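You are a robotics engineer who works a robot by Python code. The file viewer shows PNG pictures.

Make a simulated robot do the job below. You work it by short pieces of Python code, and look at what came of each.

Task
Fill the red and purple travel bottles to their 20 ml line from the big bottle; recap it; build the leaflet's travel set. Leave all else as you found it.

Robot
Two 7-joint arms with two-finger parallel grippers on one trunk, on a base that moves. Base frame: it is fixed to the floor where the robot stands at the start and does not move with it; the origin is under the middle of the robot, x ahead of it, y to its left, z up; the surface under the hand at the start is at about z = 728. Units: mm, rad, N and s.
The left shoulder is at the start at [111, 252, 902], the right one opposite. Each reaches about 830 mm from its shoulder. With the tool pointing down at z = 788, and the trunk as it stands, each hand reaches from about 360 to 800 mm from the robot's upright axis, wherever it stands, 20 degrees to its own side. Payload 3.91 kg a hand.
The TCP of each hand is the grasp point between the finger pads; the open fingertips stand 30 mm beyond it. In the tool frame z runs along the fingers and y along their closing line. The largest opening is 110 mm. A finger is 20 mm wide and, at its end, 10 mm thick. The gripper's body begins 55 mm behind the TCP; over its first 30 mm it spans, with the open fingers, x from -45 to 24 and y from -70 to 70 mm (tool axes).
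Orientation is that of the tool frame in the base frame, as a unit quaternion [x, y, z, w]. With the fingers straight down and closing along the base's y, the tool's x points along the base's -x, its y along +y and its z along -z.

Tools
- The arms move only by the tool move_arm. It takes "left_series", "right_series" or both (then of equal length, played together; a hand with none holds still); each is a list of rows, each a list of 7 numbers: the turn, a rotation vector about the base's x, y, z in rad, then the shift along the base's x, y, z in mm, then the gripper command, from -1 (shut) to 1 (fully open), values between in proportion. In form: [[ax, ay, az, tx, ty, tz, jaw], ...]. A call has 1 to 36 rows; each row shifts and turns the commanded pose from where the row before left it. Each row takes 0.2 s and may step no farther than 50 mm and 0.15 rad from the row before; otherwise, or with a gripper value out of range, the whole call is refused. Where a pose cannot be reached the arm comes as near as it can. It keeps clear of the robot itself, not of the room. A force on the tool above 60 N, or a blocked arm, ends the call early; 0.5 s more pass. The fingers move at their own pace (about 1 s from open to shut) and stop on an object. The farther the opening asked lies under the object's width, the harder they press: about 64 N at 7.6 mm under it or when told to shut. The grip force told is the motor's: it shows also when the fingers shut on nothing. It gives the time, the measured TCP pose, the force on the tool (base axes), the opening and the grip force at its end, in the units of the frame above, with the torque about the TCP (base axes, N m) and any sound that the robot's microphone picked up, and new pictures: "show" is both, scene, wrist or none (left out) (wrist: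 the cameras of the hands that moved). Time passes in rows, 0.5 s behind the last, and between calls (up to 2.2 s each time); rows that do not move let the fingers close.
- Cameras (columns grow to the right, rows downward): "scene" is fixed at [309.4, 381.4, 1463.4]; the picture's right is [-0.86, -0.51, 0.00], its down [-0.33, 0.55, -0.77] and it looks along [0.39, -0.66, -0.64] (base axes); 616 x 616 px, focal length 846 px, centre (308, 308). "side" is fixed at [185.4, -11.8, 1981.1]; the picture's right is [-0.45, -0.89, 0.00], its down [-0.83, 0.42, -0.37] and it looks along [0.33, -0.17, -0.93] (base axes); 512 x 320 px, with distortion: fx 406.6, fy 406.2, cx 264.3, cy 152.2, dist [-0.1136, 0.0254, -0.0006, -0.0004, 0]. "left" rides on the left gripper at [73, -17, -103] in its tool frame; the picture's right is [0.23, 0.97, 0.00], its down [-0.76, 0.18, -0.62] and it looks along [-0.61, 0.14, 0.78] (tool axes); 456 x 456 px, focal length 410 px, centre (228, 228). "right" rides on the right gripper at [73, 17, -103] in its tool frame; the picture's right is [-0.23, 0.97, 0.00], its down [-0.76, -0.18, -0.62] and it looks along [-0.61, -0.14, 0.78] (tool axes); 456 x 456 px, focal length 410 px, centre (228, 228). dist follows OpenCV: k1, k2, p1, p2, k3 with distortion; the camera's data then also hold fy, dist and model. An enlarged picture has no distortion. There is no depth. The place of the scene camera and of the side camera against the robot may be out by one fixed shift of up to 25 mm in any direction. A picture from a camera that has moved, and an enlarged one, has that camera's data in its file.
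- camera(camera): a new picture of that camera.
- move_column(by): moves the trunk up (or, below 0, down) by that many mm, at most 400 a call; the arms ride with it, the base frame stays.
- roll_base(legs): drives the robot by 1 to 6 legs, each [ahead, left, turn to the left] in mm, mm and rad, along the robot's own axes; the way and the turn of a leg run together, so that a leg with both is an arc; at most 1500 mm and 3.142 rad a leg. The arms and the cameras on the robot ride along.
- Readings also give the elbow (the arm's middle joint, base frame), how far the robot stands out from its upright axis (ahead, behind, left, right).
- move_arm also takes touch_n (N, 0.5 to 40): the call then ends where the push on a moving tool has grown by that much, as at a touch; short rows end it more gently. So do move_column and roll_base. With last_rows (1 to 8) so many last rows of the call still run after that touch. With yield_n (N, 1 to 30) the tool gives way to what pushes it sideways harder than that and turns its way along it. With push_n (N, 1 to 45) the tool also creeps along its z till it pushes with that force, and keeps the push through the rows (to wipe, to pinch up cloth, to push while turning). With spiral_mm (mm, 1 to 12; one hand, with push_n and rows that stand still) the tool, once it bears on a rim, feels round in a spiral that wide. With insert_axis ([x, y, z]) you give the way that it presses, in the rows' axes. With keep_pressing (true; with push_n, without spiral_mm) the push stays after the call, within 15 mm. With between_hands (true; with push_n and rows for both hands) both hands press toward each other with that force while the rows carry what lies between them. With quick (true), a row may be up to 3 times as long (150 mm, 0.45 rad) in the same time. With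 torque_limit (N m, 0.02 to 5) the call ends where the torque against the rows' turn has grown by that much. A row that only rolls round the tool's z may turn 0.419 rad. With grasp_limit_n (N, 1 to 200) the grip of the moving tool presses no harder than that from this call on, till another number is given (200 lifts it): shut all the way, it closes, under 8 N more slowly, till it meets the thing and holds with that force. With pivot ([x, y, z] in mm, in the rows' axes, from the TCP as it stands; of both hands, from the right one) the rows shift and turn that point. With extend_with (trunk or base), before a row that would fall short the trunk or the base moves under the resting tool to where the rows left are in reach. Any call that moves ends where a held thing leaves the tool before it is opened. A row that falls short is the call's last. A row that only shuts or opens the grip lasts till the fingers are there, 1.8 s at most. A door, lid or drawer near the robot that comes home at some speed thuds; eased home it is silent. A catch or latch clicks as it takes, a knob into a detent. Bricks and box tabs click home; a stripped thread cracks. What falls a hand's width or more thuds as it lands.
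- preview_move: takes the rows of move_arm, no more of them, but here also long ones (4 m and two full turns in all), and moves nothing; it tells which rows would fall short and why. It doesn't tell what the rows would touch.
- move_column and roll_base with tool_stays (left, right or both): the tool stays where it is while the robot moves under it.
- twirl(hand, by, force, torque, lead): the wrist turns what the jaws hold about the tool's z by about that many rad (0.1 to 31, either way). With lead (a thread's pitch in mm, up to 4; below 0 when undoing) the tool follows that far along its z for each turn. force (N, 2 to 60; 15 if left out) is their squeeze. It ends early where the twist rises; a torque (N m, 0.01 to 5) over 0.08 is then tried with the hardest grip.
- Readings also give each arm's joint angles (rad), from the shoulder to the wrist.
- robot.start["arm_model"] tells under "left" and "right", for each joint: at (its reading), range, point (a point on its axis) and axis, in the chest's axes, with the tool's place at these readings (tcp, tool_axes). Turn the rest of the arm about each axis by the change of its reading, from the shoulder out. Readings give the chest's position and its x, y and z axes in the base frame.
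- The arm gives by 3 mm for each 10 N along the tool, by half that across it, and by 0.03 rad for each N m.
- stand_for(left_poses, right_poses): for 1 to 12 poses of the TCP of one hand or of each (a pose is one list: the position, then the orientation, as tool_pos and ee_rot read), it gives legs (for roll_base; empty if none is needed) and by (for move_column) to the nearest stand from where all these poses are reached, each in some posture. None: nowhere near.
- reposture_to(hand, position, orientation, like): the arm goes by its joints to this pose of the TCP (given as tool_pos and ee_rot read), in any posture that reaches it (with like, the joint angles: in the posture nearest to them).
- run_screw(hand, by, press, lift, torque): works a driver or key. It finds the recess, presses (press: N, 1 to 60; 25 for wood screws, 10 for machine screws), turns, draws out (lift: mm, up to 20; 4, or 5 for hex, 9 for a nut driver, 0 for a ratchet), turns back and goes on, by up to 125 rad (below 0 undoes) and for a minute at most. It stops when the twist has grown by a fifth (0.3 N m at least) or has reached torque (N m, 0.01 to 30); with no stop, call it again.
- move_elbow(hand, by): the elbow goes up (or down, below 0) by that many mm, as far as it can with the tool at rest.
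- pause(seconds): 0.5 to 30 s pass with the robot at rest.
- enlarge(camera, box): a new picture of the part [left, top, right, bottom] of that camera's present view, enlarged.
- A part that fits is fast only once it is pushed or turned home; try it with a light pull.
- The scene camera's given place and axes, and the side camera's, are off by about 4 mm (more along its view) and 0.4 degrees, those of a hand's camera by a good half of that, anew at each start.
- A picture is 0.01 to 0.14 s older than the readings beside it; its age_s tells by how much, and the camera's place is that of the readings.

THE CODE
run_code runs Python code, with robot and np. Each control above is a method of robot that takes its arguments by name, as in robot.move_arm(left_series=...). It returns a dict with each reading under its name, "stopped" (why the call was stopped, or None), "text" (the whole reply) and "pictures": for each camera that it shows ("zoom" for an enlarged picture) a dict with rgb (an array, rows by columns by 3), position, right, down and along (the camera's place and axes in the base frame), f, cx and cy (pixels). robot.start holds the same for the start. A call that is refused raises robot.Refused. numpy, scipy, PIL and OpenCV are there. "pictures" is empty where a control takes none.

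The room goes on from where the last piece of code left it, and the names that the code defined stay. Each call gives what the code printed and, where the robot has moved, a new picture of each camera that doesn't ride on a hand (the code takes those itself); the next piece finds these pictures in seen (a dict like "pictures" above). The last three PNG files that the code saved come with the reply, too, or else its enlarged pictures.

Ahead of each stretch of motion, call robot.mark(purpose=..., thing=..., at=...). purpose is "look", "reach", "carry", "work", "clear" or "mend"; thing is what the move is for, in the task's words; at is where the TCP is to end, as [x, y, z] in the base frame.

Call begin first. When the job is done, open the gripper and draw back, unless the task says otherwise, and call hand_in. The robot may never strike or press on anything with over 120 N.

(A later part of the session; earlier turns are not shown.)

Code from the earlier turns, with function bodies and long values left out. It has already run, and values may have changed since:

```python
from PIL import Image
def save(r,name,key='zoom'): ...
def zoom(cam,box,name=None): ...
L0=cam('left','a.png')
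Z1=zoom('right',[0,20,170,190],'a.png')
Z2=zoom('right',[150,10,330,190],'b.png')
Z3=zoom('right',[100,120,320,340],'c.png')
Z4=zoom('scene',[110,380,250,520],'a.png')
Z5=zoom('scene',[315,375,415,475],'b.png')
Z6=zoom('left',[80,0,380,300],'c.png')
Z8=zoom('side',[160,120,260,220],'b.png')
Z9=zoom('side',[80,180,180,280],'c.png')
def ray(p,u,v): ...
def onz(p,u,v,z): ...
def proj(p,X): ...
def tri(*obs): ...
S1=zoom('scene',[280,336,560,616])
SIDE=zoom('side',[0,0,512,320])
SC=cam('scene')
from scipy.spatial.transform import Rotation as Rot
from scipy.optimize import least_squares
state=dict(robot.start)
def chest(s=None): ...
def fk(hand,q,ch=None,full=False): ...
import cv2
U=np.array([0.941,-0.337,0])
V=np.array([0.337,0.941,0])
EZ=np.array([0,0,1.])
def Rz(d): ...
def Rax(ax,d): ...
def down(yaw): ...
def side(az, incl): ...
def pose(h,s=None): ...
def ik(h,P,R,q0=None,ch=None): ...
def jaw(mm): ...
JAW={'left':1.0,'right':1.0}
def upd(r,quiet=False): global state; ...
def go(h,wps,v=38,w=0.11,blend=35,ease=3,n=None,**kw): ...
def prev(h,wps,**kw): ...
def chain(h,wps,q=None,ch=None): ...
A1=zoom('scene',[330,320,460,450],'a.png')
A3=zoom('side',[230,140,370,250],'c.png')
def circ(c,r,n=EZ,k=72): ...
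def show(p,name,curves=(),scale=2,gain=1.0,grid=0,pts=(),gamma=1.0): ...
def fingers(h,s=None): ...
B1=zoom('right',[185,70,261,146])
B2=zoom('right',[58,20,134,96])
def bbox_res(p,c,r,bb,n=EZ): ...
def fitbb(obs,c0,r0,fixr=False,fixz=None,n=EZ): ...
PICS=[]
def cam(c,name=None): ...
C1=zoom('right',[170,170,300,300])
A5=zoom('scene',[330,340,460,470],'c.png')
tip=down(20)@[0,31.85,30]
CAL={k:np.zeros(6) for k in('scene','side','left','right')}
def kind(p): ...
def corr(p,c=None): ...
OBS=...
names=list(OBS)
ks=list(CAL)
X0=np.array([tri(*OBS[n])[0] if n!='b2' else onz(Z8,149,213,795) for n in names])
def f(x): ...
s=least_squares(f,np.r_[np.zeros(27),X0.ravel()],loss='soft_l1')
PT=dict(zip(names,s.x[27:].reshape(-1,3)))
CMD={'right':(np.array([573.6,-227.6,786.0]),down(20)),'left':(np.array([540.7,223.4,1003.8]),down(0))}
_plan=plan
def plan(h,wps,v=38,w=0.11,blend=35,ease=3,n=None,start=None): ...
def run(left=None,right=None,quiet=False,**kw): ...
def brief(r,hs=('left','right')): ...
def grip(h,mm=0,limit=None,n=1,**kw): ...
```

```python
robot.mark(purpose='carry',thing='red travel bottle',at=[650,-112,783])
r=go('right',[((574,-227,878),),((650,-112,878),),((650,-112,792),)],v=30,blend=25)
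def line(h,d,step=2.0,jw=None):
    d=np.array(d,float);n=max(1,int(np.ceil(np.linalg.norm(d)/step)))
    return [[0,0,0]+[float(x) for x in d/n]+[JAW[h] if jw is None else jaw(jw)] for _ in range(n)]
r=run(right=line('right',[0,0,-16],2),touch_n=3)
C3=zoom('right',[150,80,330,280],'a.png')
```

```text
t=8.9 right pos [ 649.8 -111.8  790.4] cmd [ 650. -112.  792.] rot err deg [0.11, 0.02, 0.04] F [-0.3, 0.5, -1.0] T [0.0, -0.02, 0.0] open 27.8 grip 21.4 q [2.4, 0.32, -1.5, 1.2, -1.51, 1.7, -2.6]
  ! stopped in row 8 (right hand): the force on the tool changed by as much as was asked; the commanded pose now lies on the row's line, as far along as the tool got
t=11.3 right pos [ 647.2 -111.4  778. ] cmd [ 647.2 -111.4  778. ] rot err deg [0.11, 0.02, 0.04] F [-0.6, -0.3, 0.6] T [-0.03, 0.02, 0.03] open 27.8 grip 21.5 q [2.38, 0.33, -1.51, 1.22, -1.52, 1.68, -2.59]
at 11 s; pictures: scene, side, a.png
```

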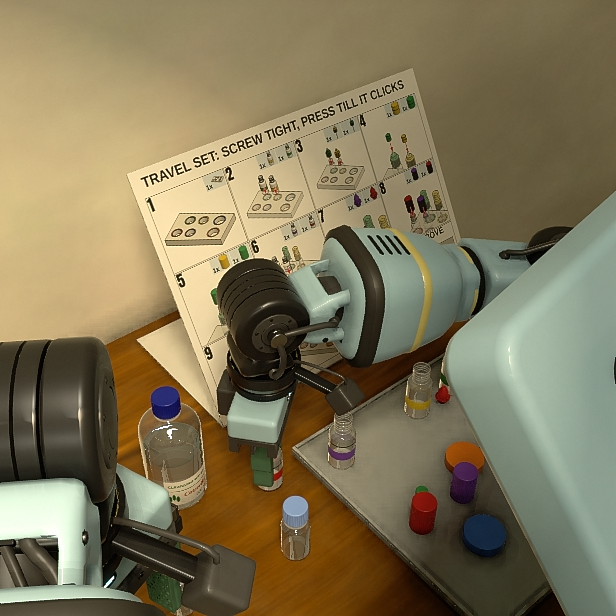

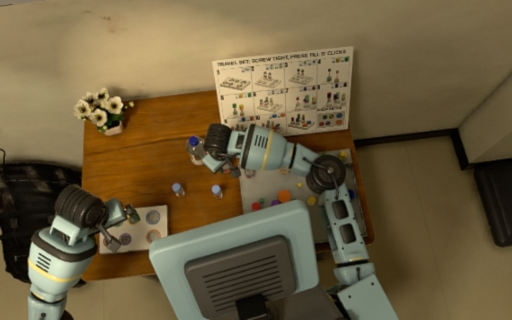

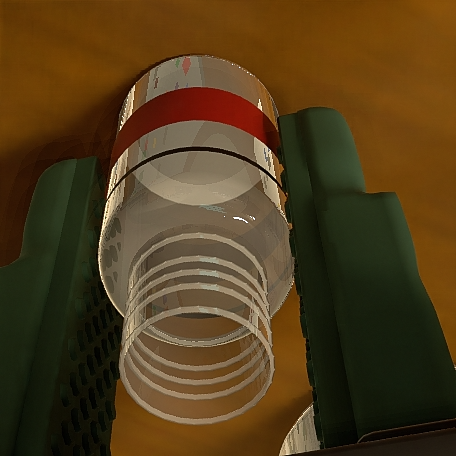

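```python
CMD['right']=(np.array([649.5,-111.8,778.5]),down(20))
for P in [(620,-50,961),(600,-60,961),(640,-60,950)]:
    print(P);chain('right',[((620,-120,960),down(0)),(P,down(0))]); prev('right',[((620,-120,960),down(0)),(P,down(0))])
# big bottle profile overlay
Z4c=corr(Z4);bx,by=PT['big'][:2]
show(Z4c,'a.png',[circ((bx,by,866),13.3),circ((bx,by,848),13.3),circ((bx,by,726),31),circ((bx,by,812),31)],scale=1.5 if False else 2,grid=50)
```

```text
(620, -50, 961)
[ 620 -120  960] [2.67, 0.28, -1.41, 1.07, -1.36, 1.97, -2.28] 0.0 0.0 elbow [ 415.7 -315.  1025.6]
[620 -50 961] [2.68, 0.09, -1.42, 0.91, -1.36, 1.95, -2.25] 0.0 0.0 elbow [ 419.6 -252.  1031.5]
right 10 every row is in reach
(600, -60, 961)
[ 620 -120  960] [2.67, 0.28, -1.41, 1.07, -1.36, 1.97, -2.28] 0.0 0.0 elbow [ 415.7 -315.  1025.6]
[600 -60 961] [2.68, 0.17, -1.4, 1.07, -1.33, 1.95, -2.16] 0.0 0.0 elbow [ 418.9 -278.9 1030.5]
right 10 every row is in reach
(640, -60, 950)
[ 620 -120  960] [2.67, 0.28, -1.41, 1.07, -1.36, 1.97, -2.28] 0.0 0.0 elbow [ 415.7 -315.  1025.6]
[640 -60 950] [2.66, 0.07, -1.44, 0.82, -1.39, 1.94, -2.33] 0.0 0.0 elbow [ 422.1 -246.1 1025.5]
right 10 every row is in reach
at 11 s; pictures: scene, side, a.png
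```

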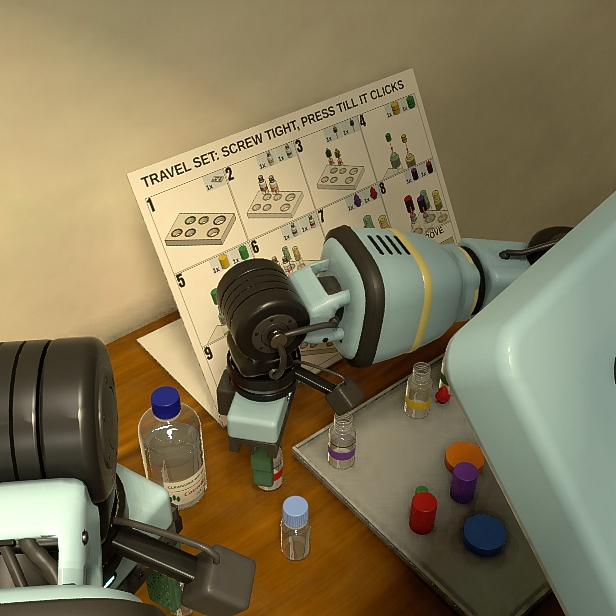

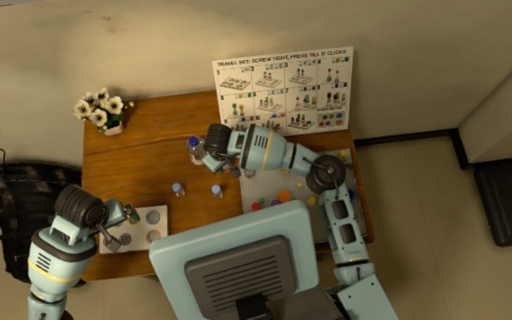

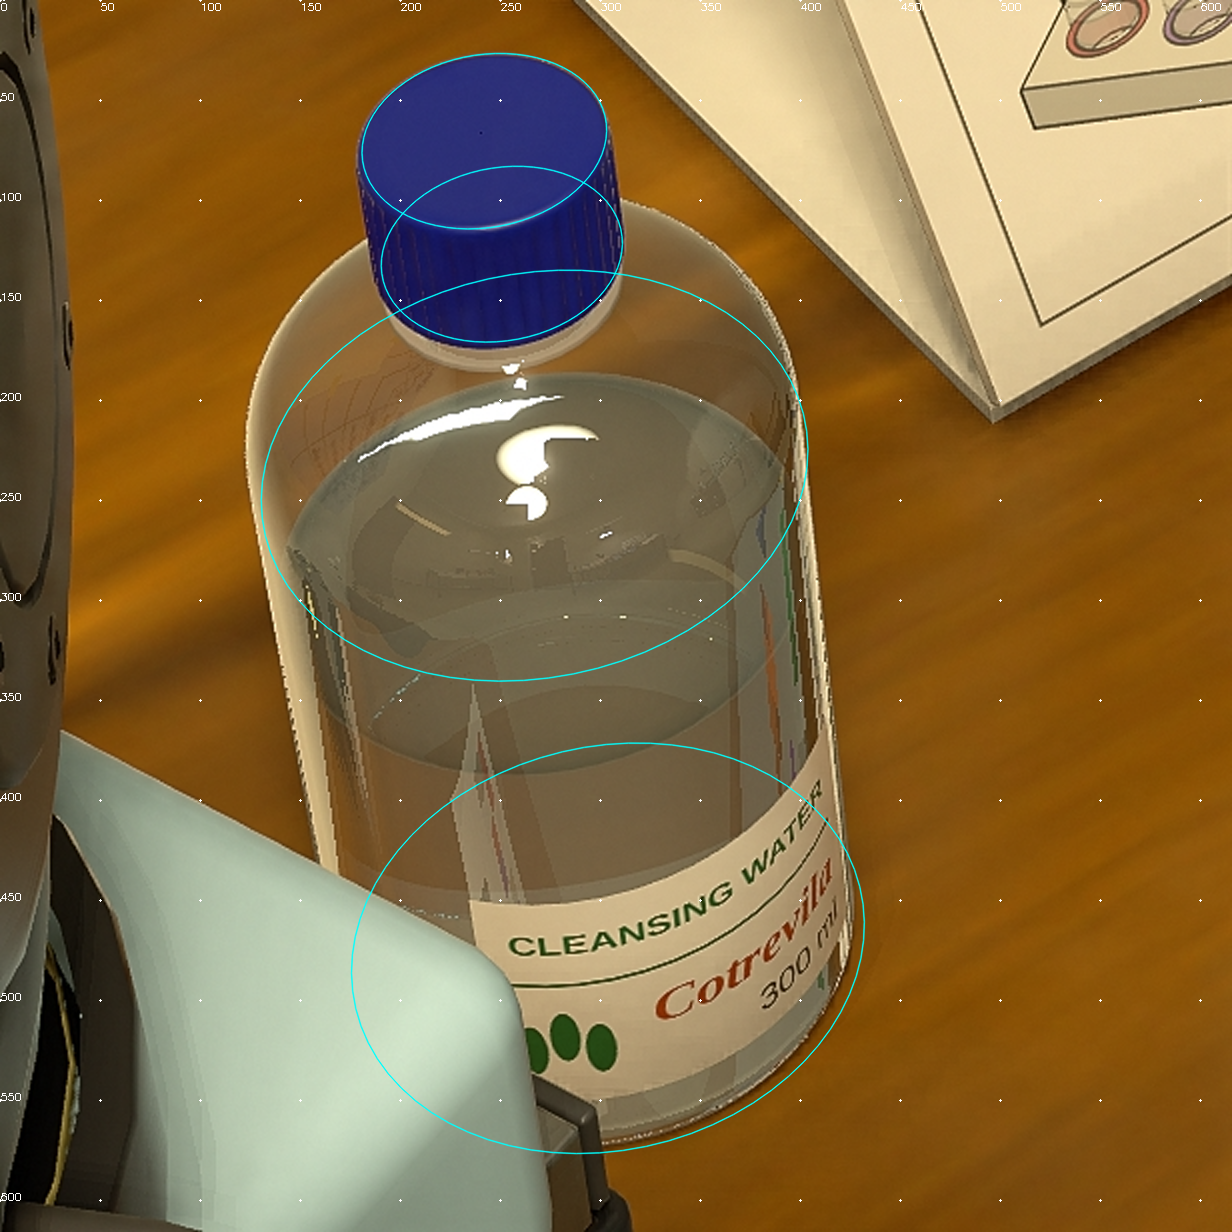

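```python
def run(left=None,right=None,quiet=False,**kw):
    n=max(len(left or []),len(right or []));r=None
    for h,rows in (('left',left),('right',right)):
        if rows:
            while len(rows)<n: rows.append([0]*6+[rows[-1][6]])
    for i in range(0,n,36):
        a={}
        if left: a['left_series']=left[i:i+36]
        if right: a['right_series']=right[i:i+36]
        r=robot.move_arm(**a,**kw); upd(r,True)
        for h in('left','right'):
            rows=a.get(h+'_series')
            if not rows: continue
            JAW[h]=rows[-1][6];P,R=CMD[h];path=[]
            for row in rows:
                for t in np.linspace(0,1,11)[1:]: path.append((P+t*np.array(row[3:6]),Rot.from_rotvec(t*np.array(row[:3])).as_matrix()@R))
                P,R=path[-1]
            Pm,Rm=pose(h)
            if r['stopped']:
                P,R=min(path,key=lambda x:np.linalg.norm(x[0]-Pm)**2+(200*np.linalg.norm(Rot.from_matrix(Rm@x[1].T).as_rotvec()))**2)
            if 'pivot' in kw or 'spiral_mm' in kw or 'yield_n' in kw or np.linalg.norm(Pm-P)>6: P=Pm
            elif 'push_n' in kw: z=R[:,2];P=P+z*((Pm-P)@z)
            if np.linalg.norm(Rot.from_matrix(Rm@R.T).as_rotvec())>0.03: R=Rm
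            CMD[h]=(P,R)
        if r['stopped']: break
    if not quiet: brief(r,[h for h,x in(('left',left),('right',right)) if x])
    return r
def brief(r,hs=('left','right')):
    std=('clock','left_','right_','chest','stands out','trunk travel','robot x','left joints','right joints')
    for l in r['text'].split('\n'):
        if not l.startswith(std) or ('mean' in l and l.startswith(tuple(hs))): print('  !',l)
    for h in hs:
        P,R=pose(h)
        print(f"t={r['clock']} {h} pos",P,'cmd',CMD[h][0],'rot err deg',np.degrees(Rot.from_matrix(R@CMD[h][1].T).as_rotvec()).round(2).tolist(),'F',r[h+'_ft_force'],'T',r[h+'_ft_torque'],'open',r[h+'_opening'],'grip',r[h+'_grasp_force'],'q',np.round(r[h+'_joint angles'],2).tolist())
robot.mark(purpose='clear',thing='red travel bottle',at=[605,-65,995])
grip('right',44,quiet=True)
r=go('right',[((649,-112,865),),((605,-65,993),down(-40))],v=38,blend=40)
R3=cam('right','a.png')
q,ep,er=ik('left',np.array((716,50,885)),side(-88,15),[2.26,0.62,-1.41,1.23,-0.45,0.91,-1.23]);print(q.round(2).tolist(),ep,er)
q0=np.array(state['left_joint angles'])
for t in np.linspace(0,1,9):
    p,rr,pts=fk('left',q0+(q-q0)*t,full=True);print('   ',p,'tip',p+30*rr[:,2])
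chain('left',[((726,-55,803),side(-88,15)),((726,-55,885),side(-88,15)),((610,-55,885),side(-75,15))],q)
```

```text
t=15.2 right pos [604.5 -62.2 992. ] cmd [605. -65. 993.] rot err deg [-0.08, -0.22, -0.35] F [-0.7, 0.1, 0.3] T [0.01, -0.01, -0.02] open 43.7 grip 0.0 q [2.73, 0.12, -1.4, 0.93, -1.33, 2.0, -1.53]
[2.28, 0.41, -1.42, 0.94, -0.46, 1.08, -1.29] 0.00037283777323448045 0.00012342570761699037
    [ 541.4  222.3 1002.6] tip [541.4 222.2 972.6]
    [645.1 200.8 996.6] tip [657.  197.3 969.3]
    [ 736.3  193.4 1018.4] tip [758.3 188.5 998.6]
    [ 798.1  185.8 1055.5] tip [ 825.9  179.6 1046.1]
    [ 824.7  165.3 1088.1] tip [ 853.   155.5 1088.8]
    [ 820.4  128.3 1094.8] tip [ 844.9  112.5 1102. ]
    [ 795.2   84.3 1061.3] tip [ 812.8   61.3 1069. ]
    [758.4  51.9 986.5] tip [767.9  23.5 988.5]
    [716.  50. 885.] tip [717.   21.  877.2]
[726 -55 803] [2.17, 0.14, -1.43, 0.71, -0.47, 0.99, -1.41] 0.0 0.0 elbow [444.4 267.6 862.2]
[726 -55 885] [2.3, 0.14, -1.44, 0.72, -0.47, 1.02, -1.28] 0.0 0.0 elbow [446.3 269.1 907.2]
[610 -55 885] [2.52, 0.51, -1.78, 1.69, -0.58, 0.22, -0.83] 0.0 0.0 elbow [410.4 389.3 963.1]
at 15 s; pictures: scene, side, a.png
```

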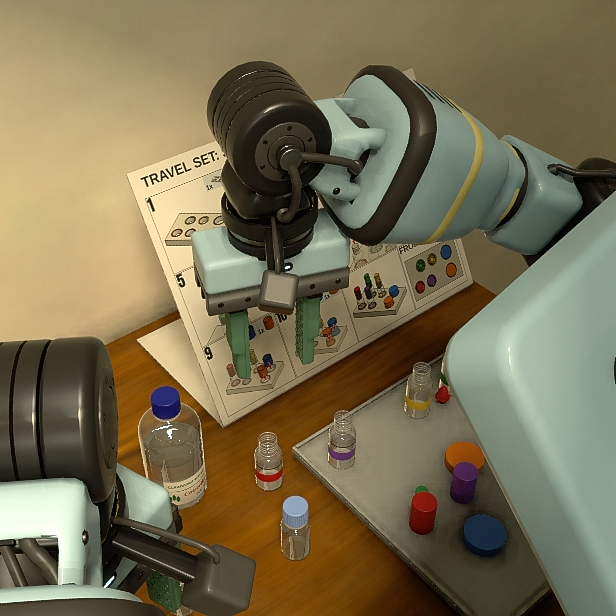

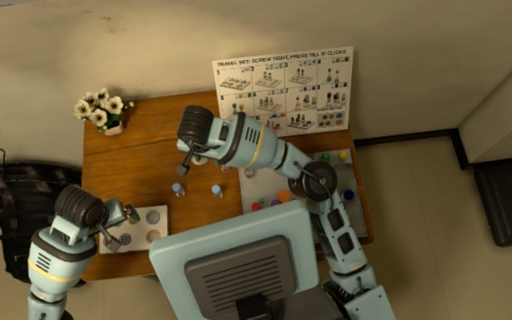

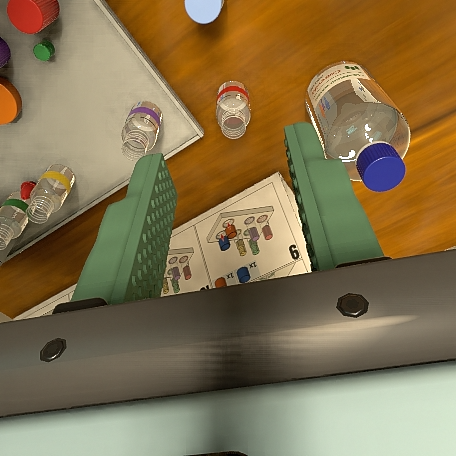

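```python
D1=zoom('right',[290,50,440,200]);show(D1,'a.png',grid=50)
D2=zoom('right',[110,60,270,220]);show(D2,'b.png',grid=50)
D3=zoom('side',[290,135,375,188],'c.png')
```

```text
at 15 s; pictures: a.png, b.png, c.png
```

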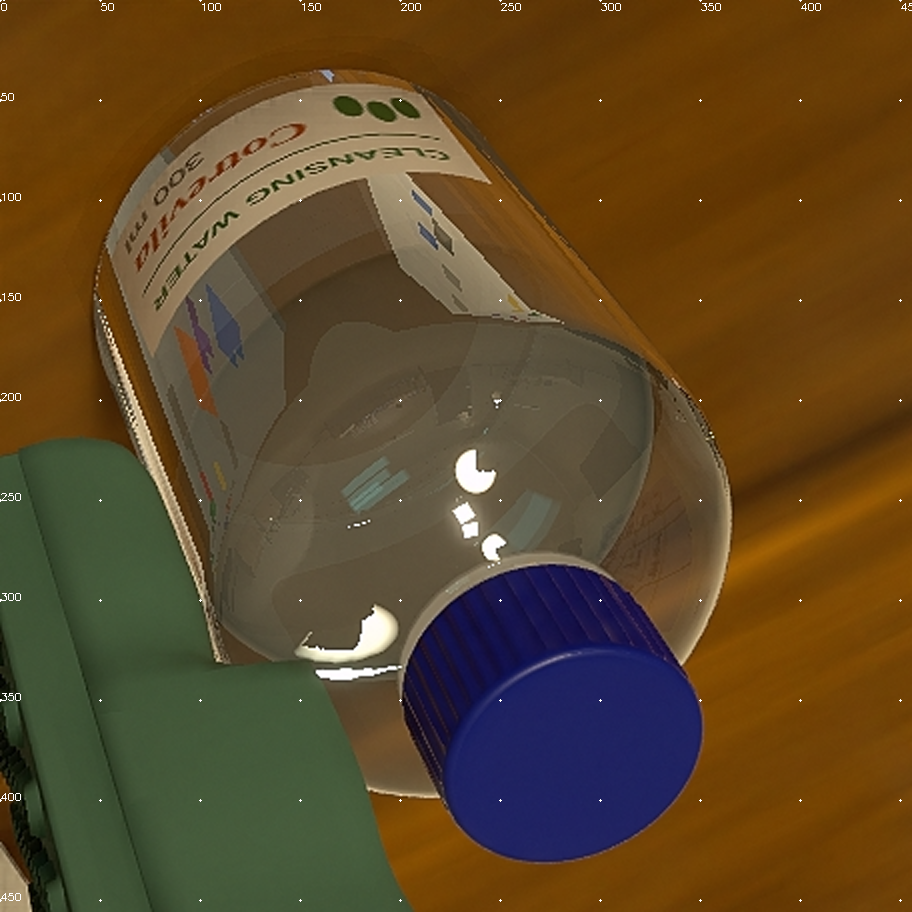

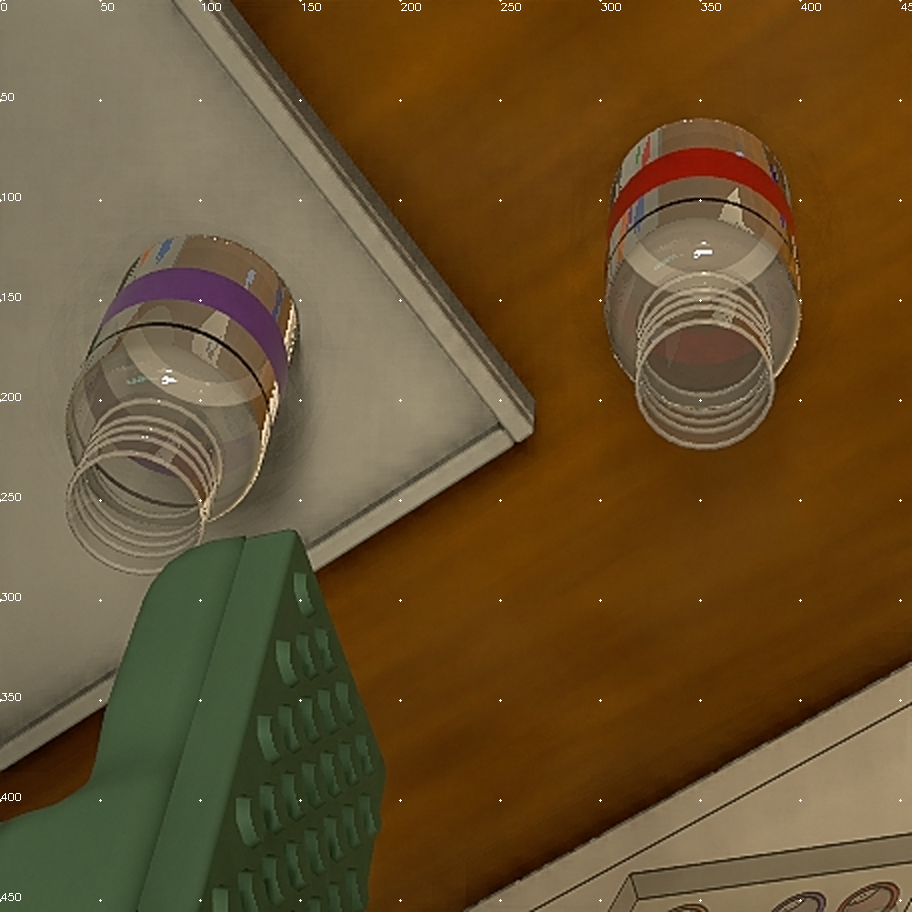

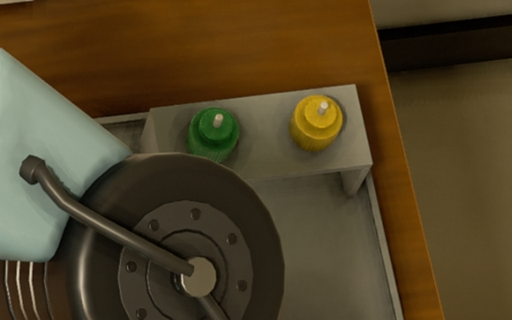

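```python
S2=zoom('scene',[240,400,370,530])
OBS['big'].append((D1,287.5,377.5));OBS['purm'].append((D2,68,256));OBS['tray'].append((D2,260,221));OBS['red2']=[(D2,353,192.5),(S2,132,187)]
OBS['gbut'].append((R3,42,52));OBS['rcap'].append((R3,26,16))
OBS['label']=[(D1,245.5,91.5),(Z4,235,451)]
def bundle(show_=True):
    global PT
    names=list(OBS);ks=list(CAL)
    X0=np.array([PT[n] if n in PT else tri(*[(corr(p),u,v) for p,u,v in OBS[n]])[0] for n in names])
    poses=sorted({tuple(np.round(p['position'],1)) for n in names for p,u,v in OBS[n] if kind(p) in('left','right')});NP=len(poses)
    def f(x):
        C={k:x[6*i:6*i+6] for i,k in enumerate(ks)};sh=x[24:27];D=x[27:27+6*NP].reshape(-1,6);X=x[27+6*NP:].reshape(-1,3);out=[]
        for n,Xi in zip(names,X):
            for p,u,v in OBS[n]:
                k=kind(p);d=np.linalg.norm(Xi-p['position']);sig=np.hypot(1.5*d/p['f'],0.3);c=C[k]
                if k in('left','right'): c=c+D[poses.index(tuple(np.round(p['position'],1)))]
                out+=list((proj(corr(p,c),Xi)-[u,v])*d/p['f']/sig)
        for k,p in(('scene',SC),('side',SIDE)):
            M=np.stack([p['right'],p['down'],p['along']],1);out+=list((C[k][:3]-M.T@sh)/[2,2,4])+list(C[k][3:]/0.005)
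        for k in('left','right'): out+=list(C[k][:3]/[.7,.7,1.5])+list(C[k][3:]/0.003)
        out+=list((D/[.8,.8,.8,.002,.002,.002]).ravel())
        out+=list(sh/12);out.append((X[names.index('b2'),2]-X[names.index('b1'),2])/.5)
        return np.array(out)
    s=least_squares(f,np.r_[np.concatenate([CAL[k] for k in ks]),np.zeros(3+6*NP),X0.ravel()],loss='soft_l1')
    print(np.sqrt(np.mean(s.fun**2)),s.x[24:27])
    for i,k in enumerate(ks): CAL[k]=s.x[6*i:6*i+6];print(k,CAL[k][:3],np.degrees(CAL[k][3:]).round(2).tolist())
    PT.update(zip(names,s.x[27+6*NP:].reshape(-1,3)))
    if show_:
        for n in names: print(n,PT[n])
bundle()
show(S2,'a.png',scale=1,grid=50,pts=[(132,187)])
```

```text
0.4245856352274624 [  5.3 -13.   -6.8]
scene [ 2.4 -3.4 22.2] [0.15, 0.11, -0.19]
side [ 8.9 -7.5  7.1] [0.06, -0.1, 0.03]
left [-0.  -0.1 -0.1] [0.04, -0.02, 0.01]
right [ 0.1 -0.1 -0.7] [0.08, 0.07, 0.06]
redm [ 572.  -226.4  801.7]
purm [ 591.7 -172.2  801.6]
yelm [ 552.9 -280.5  801.4]
rcap [ 481.8 -140.3  770.9]
pcap [ 461.9 -196.8  770. ]
blid [ 421.6 -156.8  744. ]
olid [ 475.6 -236.6  746. ]
tray [ 643.7 -156.9  739.4]
rnoz [ 533.8 -309.1  758. ]
ybut [ 486.8 -297.2  746.2]
pnoz [ 467.9 -371.1  766.5]
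ycap [ 421.6 -302.8  765.4]
ojar [ 404.9 -362.2  760.1]
gbut [ 495.9 -170.1  746.2]
big [723.8 -54.2 866.4]
b1 [578.2 -54.7 796.6]
b2 [638.4  52.  796.6]
hb [603.1 160.9 730.4]
ho [546.3 182.3 727.6]
hc [619.8 107.  735.1]
lf1 [ 870.5 -198.   992. ]
lf3 [ 733.9 -148.4  727.2]
red2 [ 647.4 -113.4  791.2]
label [714.9 -24.8 773.4]
at 15 s; pictures: a.png
```

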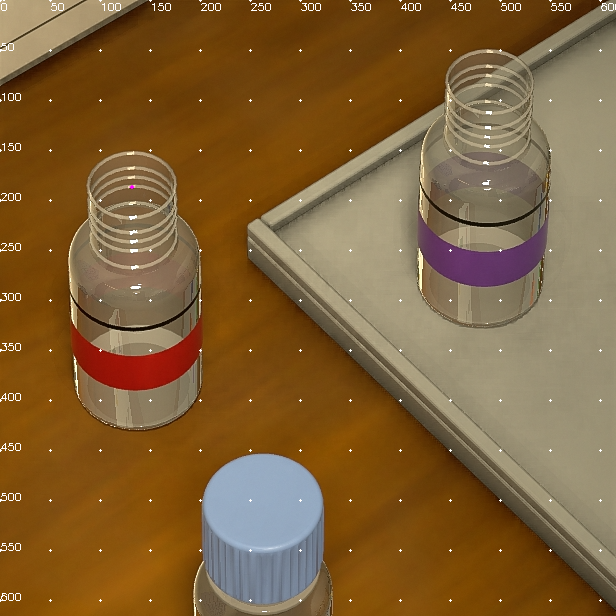

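```python
OBS['red2'][1]=(S2,132,182.5);OBS['purm'].append((S2,489,80));OBS['b1'].append((S2,263,499));bundle(False);print(PT['red2'],PT['purm'],PT['big'])
robot.mark(purpose='reach',thing='big bottle',at=[724,-54,803])
Rg=side(-88,15)
r=upd(robot.reposture_to(hand='left',position=[716,50,885],orientation=Rot.from_matrix(Rg).as_quat().tolist(),like=[2.28,0.41,-1.42,0.94,-0.46,1.08,-1.29]),True)
CMD['left']=(np.array([716,50,885.]),Rg);brief(r,['left'])
L1=cam('left','a.png');L1['hand']='left'
```

```text
0.4215603439991814 [  5.3 -13.   -6.9]
scene [ 2.4 -3.3 22.3] [0.15, 0.12, -0.17]
side [ 9.  -7.5  7.2] [0.06, -0.1, 0.02]
left [-0.  -0.1 -0.1] [0.04, -0.02, 0.01]
right [ 0.1 -0.1 -0.7] [0.07, 0.07, 0.06]
[ 646.5 -112.3  794.4] [ 591.8 -172.2  801.6] [723.7 -54.2 866.6]
t=20.9 left pos [716.2  51.  885.3] cmd [716.  50. 885.] rot err deg [0.11, 0.04, -0.09] F [0.2, 0.4, -0.3] T [0.03, 0.04, 0.02] open 110.3 grip 0.1 q [2.27, 0.41, -1.39, 0.92, -0.49, 1.09, -1.28]
at 21 s; pictures: scene, side, a.png
```

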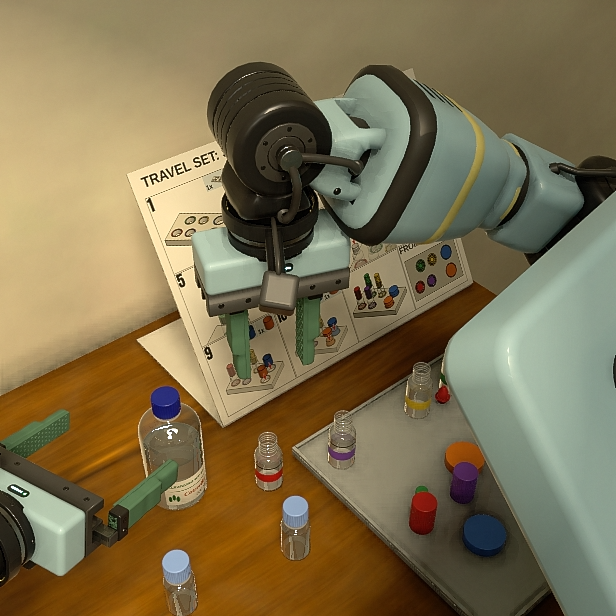

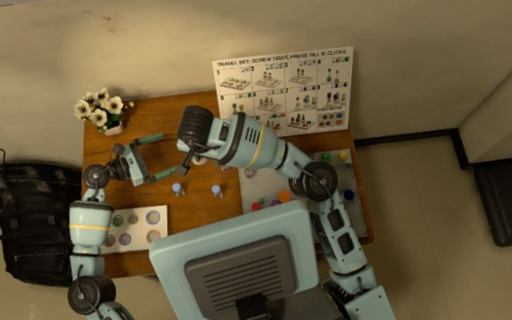

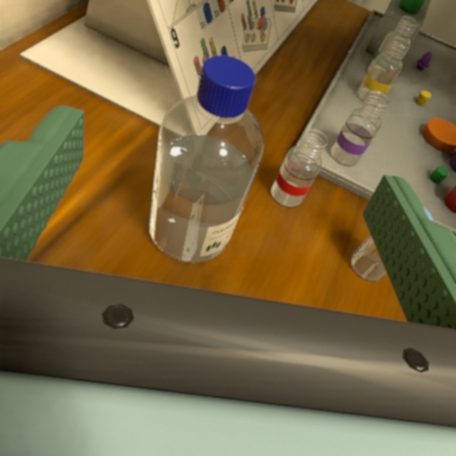

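```python
for n in('big','red2','purm','ybut','gbut','pnoz'): print(n,proj(L1,PT[n]))
E1=zoom('left',[180,40,400,260]);E1['hand']='left';show(E1,'a.png',[circ(PT['big'],13.5),circ(PT['red2'],9.6),circ(PT['purm'],9.6),circ((*PT['big'][:2],726),31)],grid=50)
E2=zoom('side',[90,195,185,260]);show(E2,'b.png',grid=50)
E3=zoom('scene',[110,486,240,616]);show(E3,'c.png',grid=50,scale=1)
```

```text
big [225.4  70. ]
red2 [312.2 137. ]
purm [375.   98.6]
ybut [421.7  94.9]
gbut [438. 171.]
pnoz [433.9  49.2]
at 21 s; pictures: a.png, b.png, c.png
```

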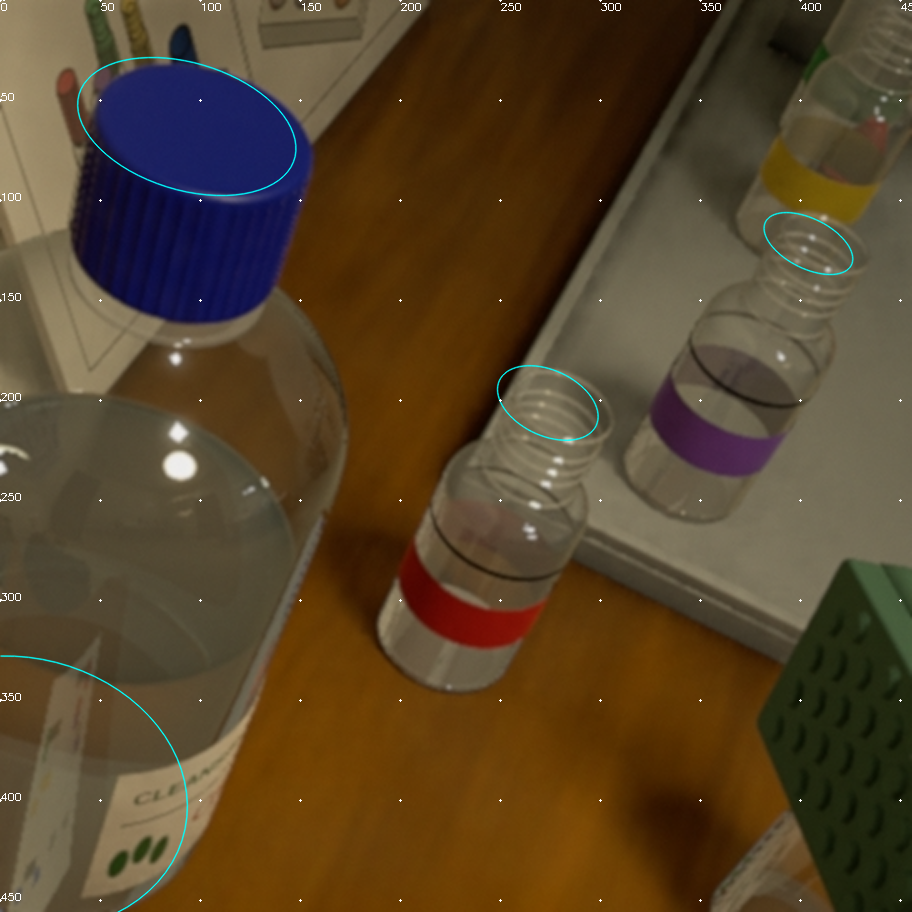

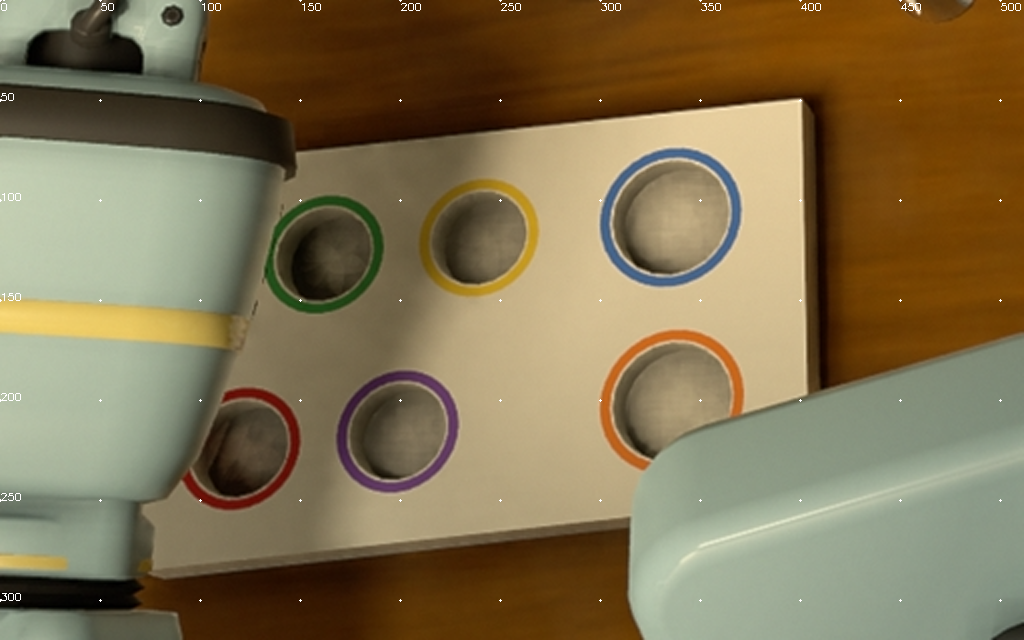

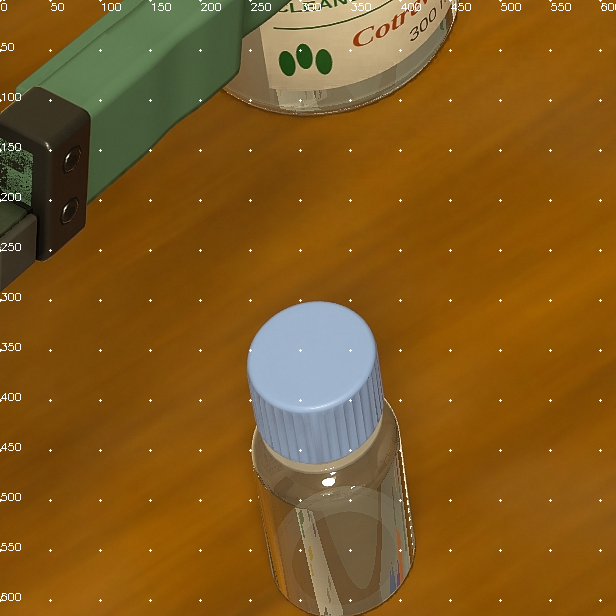

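```python
OBS['b2'].append((E3,313,356));OBS['big'].append((E1,102,66));OBS['red2'].append((E1,280,205));OBS['purm'].append((E1,410,127));OBS['hb'].append((E2,335.5,108.5));OBS['hc'].append((E2,401,49))
bundle(False);print(PT['big'],PT['b2'],PT['hb'])
r=go('left',[((721,-12,830),None,90),((722.5,-54.2,803),None,88)],v=25,blend=25)
L2=cam('left','a.png');L2['hand']='left'
r=grip('left',0,50)
L3=cam('left','b.png');L3['hand']='left'
```

```text
0.4182388050087506 [  5.3 -12.9  -6.9]
scene [ 2.3 -3.3 21.9] [0.15, 0.15, -0.12]
side [ 8.8 -7.3  7.6] [0.05, -0.09, -0.0]
left [-0.2 -0.3 -0.1] [0.17, -0.11, -0.04]
right [ 0.2 -0.1 -1.1] [0.09, 0.07, 0.07]
[723.  -53.8 867.5] [637.1  51.9 797.1] [600.4 160.4 735.2]
t=23.4 left pos [722.2 -54.4 803. ] cmd [722.5 -54.2 803. ] rot err deg [0.11, 0.01, 0.14] F [-0.3, 0.4, 0.6] T [-0.02, -0.02, 0.01] open 88.1 grip 0.2 q [2.15, 0.16, -1.39, 0.76, -0.54, 0.97, -1.38]
  ! left_mean force: [0.14, -0.01, -0.28]
t=24.3 left pos [722.3 -54.3 803. ] cmd [722.5 -54.2 803. ] rot err deg [0.11, 0.14, 0.04] F [-0.3, 0.1, -0.5] T [-0.03, 0.07, 0.01] open 60.8 grip 32.4 q [2.15, 0.16, -1.39, 0.76, -0.54, 0.97, -1.38]
at 24 s; pictures: scene, side, a.png, b.png
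```

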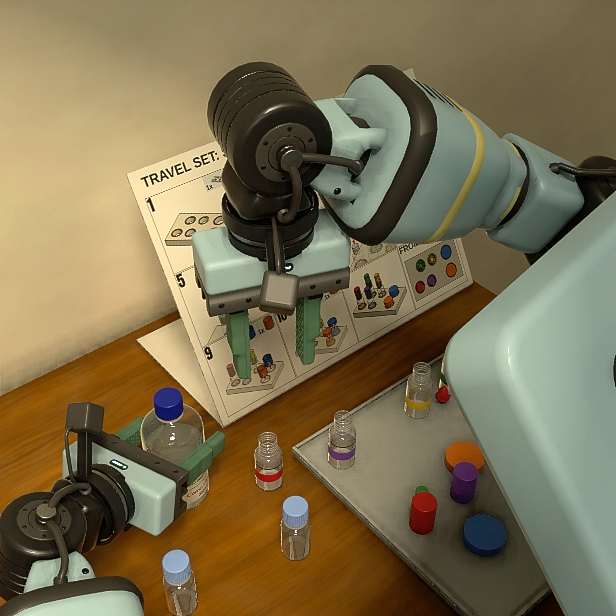

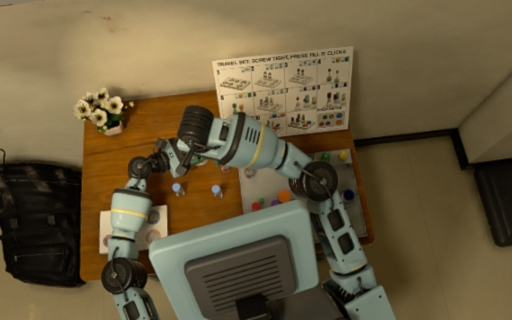

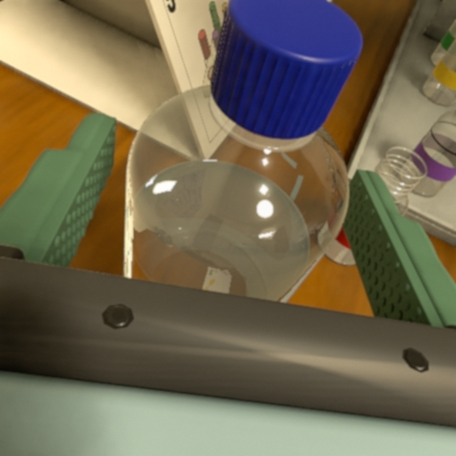

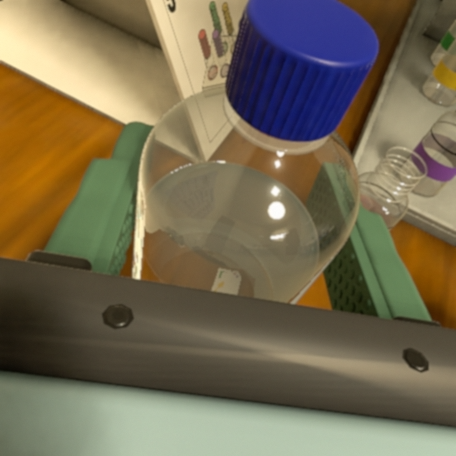

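```python
robot.mark(purpose='carry',thing='big bottle',at=[605,-63,881])
r=go('left',[((722,-54,881),),((605,-63,881),)],v=25,blend=22)
R4=cam('right','a.png');L4=cam('left','b.png');L4['hand']='left'
F1=zoom('scene',[200,330,350,480],'c.png')
```

```text
t=26.9 left pos [606.3 -63.3 880.3] cmd [605. -63. 881.] rot err deg [0.06, 0.06, 0.2] F [0.2, -0.1, -1.6] T [0.0, -0.04, 0.05] open 60.7 grip 49.7 q [2.31, 0.46, -1.5, 1.52, -0.63, 0.57, -0.98]
at 27 s; pictures: scene, side, a.png, b.png, c.png
```

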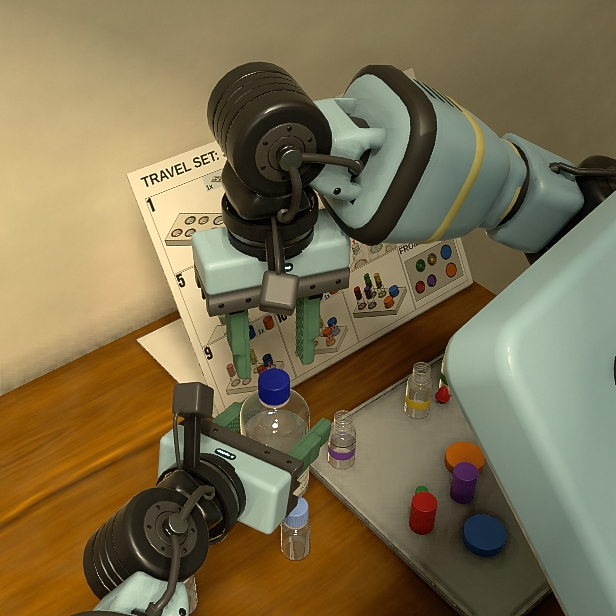

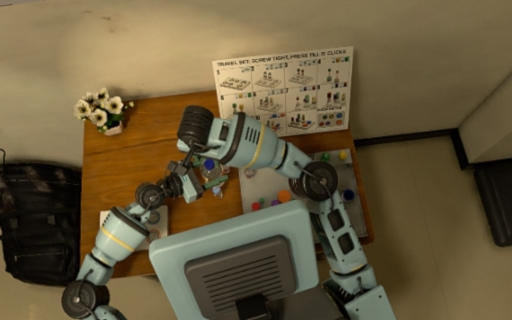

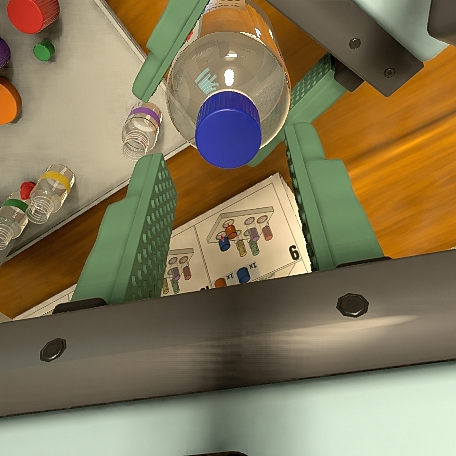

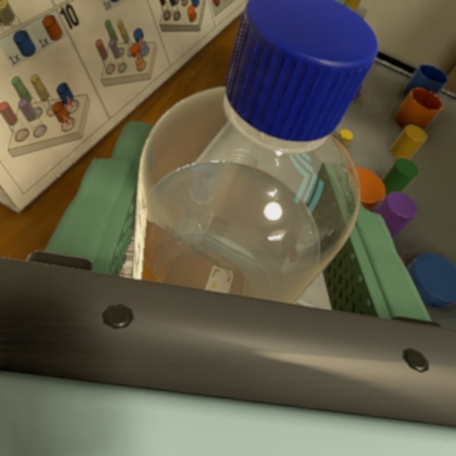

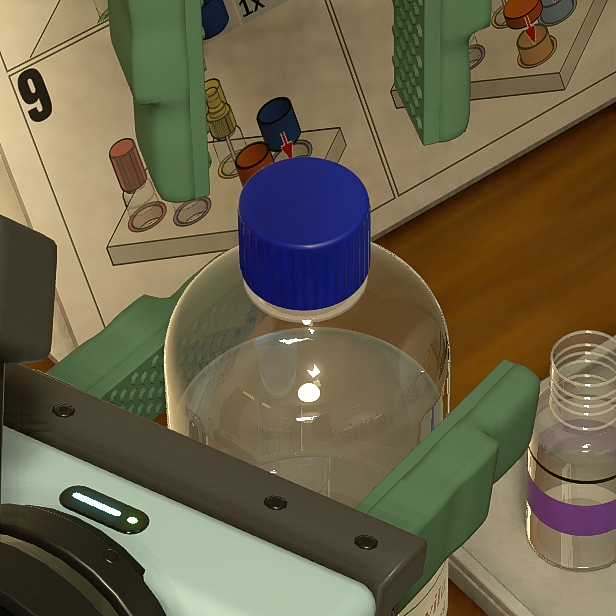

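```python
from scipy.ndimage import map_coordinates,gaussian_filter
from scipy.spatial import ConvexHull
MOUNT={}
for h,pos in(('right',[73,17,-103]),('left',[73,-17,-103])):
    Ms=[R.T@np.stack([p['right'],p['down'],p['along']],1) for c,p,(P,R) in PICS if c==h]
    ts=np.array([R.T@(p['position']-P) for c,p,(P,R) in PICS if c==h]);print(h,ts)
    M=Rot.from_matrix(Ms).mean().as_matrix();print(M.round(4).tolist());MOUNT[h]=(np.array(pos,float),M)
def intool(p,h):
    # the picture with its camera given in the tool frame
    t,M=MOUNT[h];return {**p,'position':t,'right':M[:,0],'down':M[:,1],'along':M[:,2]}
def oncmd(p,h,c=None):
    P,R=c or CMD[h];t,M=MOUNT[h];M=R@M;return {**p,'position':P+R@t,'right':M[:,0],'down':M[:,1],'along':M[:,2]}
def zat(c,X,half,h=None):
    # enlarged picture round the base-frame point X, half px wide; a hand camera is put at the commanded pose
    base={'scene':corr(SC)}.get(c) or oncmd({'f':409.9,'cx':228,'cy':228},c)
    u,v=proj(base,X);W=616 if c=='scene' else 456
    u=int(np.clip(u,half,W-half));v=int(np.clip(v,half,W-half));z=zoom(c,[u-half,v-half,u+half,v+half])
    return corr(z) if c=='scene' else oncmd(z,c)
def outline(p,rings,c,n=EZ,k=120):
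    # silhouette points (px) of the convex solid with these (height, radius) rings about c
    n=np.array(n,float)/np.linalg.norm(n);uv=np.vstack([proj(p,circ(np.array(c)+n*h,r,n,k))[:-1] for h,r in rings]);return uv[ConvexHull(uv).vertices]
def resample(poly,m=160):
    q=np.vstack([poly,poly[:1]]);s=np.r_[0,np.cumsum(np.linalg.norm(np.diff(q,axis=0),axis=1))];t=np.linspace(0,s[-1],m,endpoint=False)
    return np.stack([np.interp(t,s,q[:,0]),np.interp(t,s,q[:,1])],1)
def edges(p,pts,rng):
    im=p.setdefault('_g',gaussian_filter(p['rgb'].astype(float),(1,1,0)))
    tg=np.roll(pts,-1,0)-np.roll(pts,1,0);nm=np.stack([tg[:,1],-tg[:,0]],1);nm/=np.linalg.norm(nm,axis=1)[:,None]
    t=np.arange(-rng,rng+.01,.5);S=pts[:,None]+nm[:,None]*t[None,:,None]
    vals=np.stack([map_coordinates(im[...,c],[S[...,1]-.5,S[...,0]-.5],order=1,mode='nearest') for c in range(3)],-1)
    g=np.linalg.norm(np.gradient(vals,axis=1),axis=2)*np.exp(-.5*(t/rng/1.2)**2);i=g.argmax(1);E=S[np.arange(len(pts)),i]
    H,W=im.shape[:2];ok=(g.max(1)>0.8)&(E[:,0]>2)&(E[:,0]<W-2)&(E[:,1]>2)&(E[:,1]<H-2)
    return E[ok]
def pdist(poly,E):
    a=poly;b=np.roll(poly,-1,0);d=b-a;nm=np.stack([d[:,1],-d[:,0]],1)/np.linalg.norm(d,axis=1)[:,None]
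    return ((E[:,None]-a[None])*nm[None]).sum(2).max(1)
def fitsolid(pics,model,x0,free,rngs=(14,7,3),names=('a.png','b.png','c.png'),keep=None,n=EZ,gain=1.3):
    # model(x) -> list of (rings, centre); fits the outlines to edges
    x=np.array(x0,float);free=list(free)
    for rng in rngs:
        Es=[[edges(p,resample(outline(p,rg,c,n)),rng) for rg,c in model(x)] for p in pics]
        if keep: Es=[[E[keep(i,j,E)] for j,E in enumerate(e)] for i,e in enumerate(Es)]
        def f(y):
            xx=x.copy();xx[free]=y
            return np.concatenate([pdist(outline(p,rg,c,n),E) for p,e in zip(pics,Es) for (rg,c),E in zip(model(xx),e)])
        s=least_squares(f,x[free],loss='cauchy',f_scale=max(1,rng/5),diff_step=None,x_scale=1.0);x[free]=s.x
    for p,e,nm in zip(pics,Es,names):
        im=cv2.resize(np.clip(p['rgb']*gain,0,255).astype(np.uint8),None,fx=1.5,fy=1.5,interpolation=cv2.INTER_CUBIC)
        for (rg,c),E in zip(model(x),e):
            cv2.polylines(im,[np.round((outline(p,rg,c,n)*1.5-.5)*16).astype(np.int32)],True,(0,255,255),1,cv2.LINE_AA,4)
            for q in E: cv2.circle(im,(int(q[0]*1.5),int(q[1]*1.5)),1,(255,0,255),-1)
        Image.fromarray(im).save(nm)
    print('fit',np.round(x,2).tolist(),'inliers',round(float(np.mean(np.abs(s.fun)<1.5)),2));return x
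cyl=lambda x:[([(0,x[3]-.6),(-.6,x[3]),(-x[4],x[3])],x[:3])]
G1=zat('right',(604,-63,936),50);G2=zat('scene',(604,-63,936),52)
c=onz(G1,*proj(G1,onz(oncmd(R4,'right'),228,137,945)),945);print(c)
x=fitsolid([G1],cyl,[*c,13.7,18],[0,1,2,4])
x=fitsolid([G2],cyl,[*onz(corr(F1),304,203,945),13.7,18],[0,1,3,4],names=['b.png'])
```

```text
right [[  71.9   17.3 -103.7]
 [  71.9   15.5 -102.5]
 [  71.9   15.1 -102.6]]
[[-0.2284, -0.7607, -0.6076], [0.9736, -0.1785, -0.1425], [-0.0, -0.6241, 0.7814]]
left [[  74.3  -17.6 -103.3]
 [  74.2  -16.3 -103.9]
 [  74.2  -16.  -104. ]
 [  73.1  -15.6 -104.1]]
[[0.2282, -0.7615, -0.6067], [0.9736, 0.1793, 0.141], [0.0014, -0.6229, 0.7823]]
[604.3 -64.3 945. ]
fit [606.25, -66.59, 941.81, 13.7, 18.47] inliers 0.84
fit [602.5, -61.67, 945.0, 13.67, 18.1] inliers 0.94
at 27 s; pictures: a.png, b.png
```

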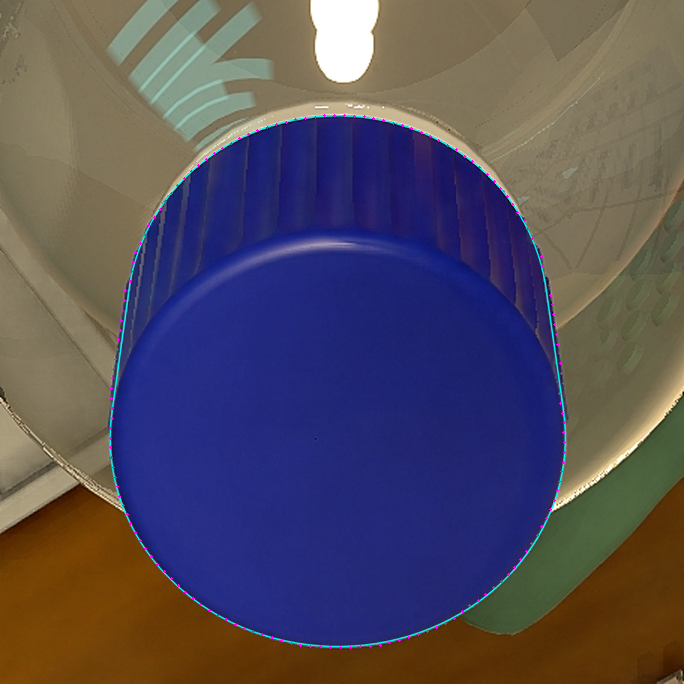

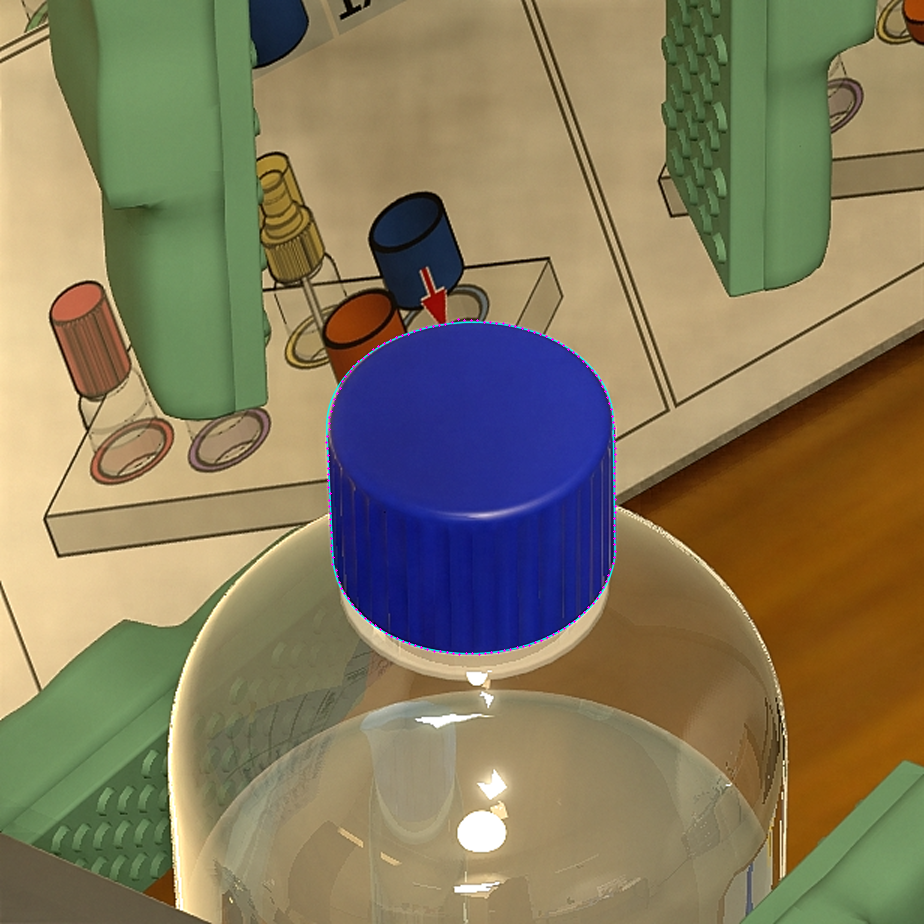

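```python
robot.mark(purpose='reach',thing='big bottle cap',at=[605.5,-65.7,957])
r=go('right',[((605.5,-65.7,957),None,40)],v=14,ease=2)
G3=zat('right',(605.5,-65.7,934),62);G4=zat('scene',(604,-63,936),52)
x=fitsolid([G3],cyl,[605.5,-65.7,942.5,13.7,18.2],[0,1,2]);print(x[:3]-CMD['right'][0])
show(G4,'b.png',fingers('right'),scale=1)
```

```text
t=28.5 right pos [604.4 -63.  954.2] cmd [605.5 -65.7 957. ] rot err deg [0.0, 0.0, -0.35] F [-0.1, 0.1, -0.4] T [0.01, 0.02, -0.01] open 42.1 grip 0.0 q [2.68, 0.18, -1.43, 1.07, -1.32, 1.93, -1.47]
fit [607.35, -66.71, 942.93, 13.7, 18.2] inliers 0.78
[  1.9  -1.  -14.1]
at 29 s; pictures: scene, side, a.png, b.png
```

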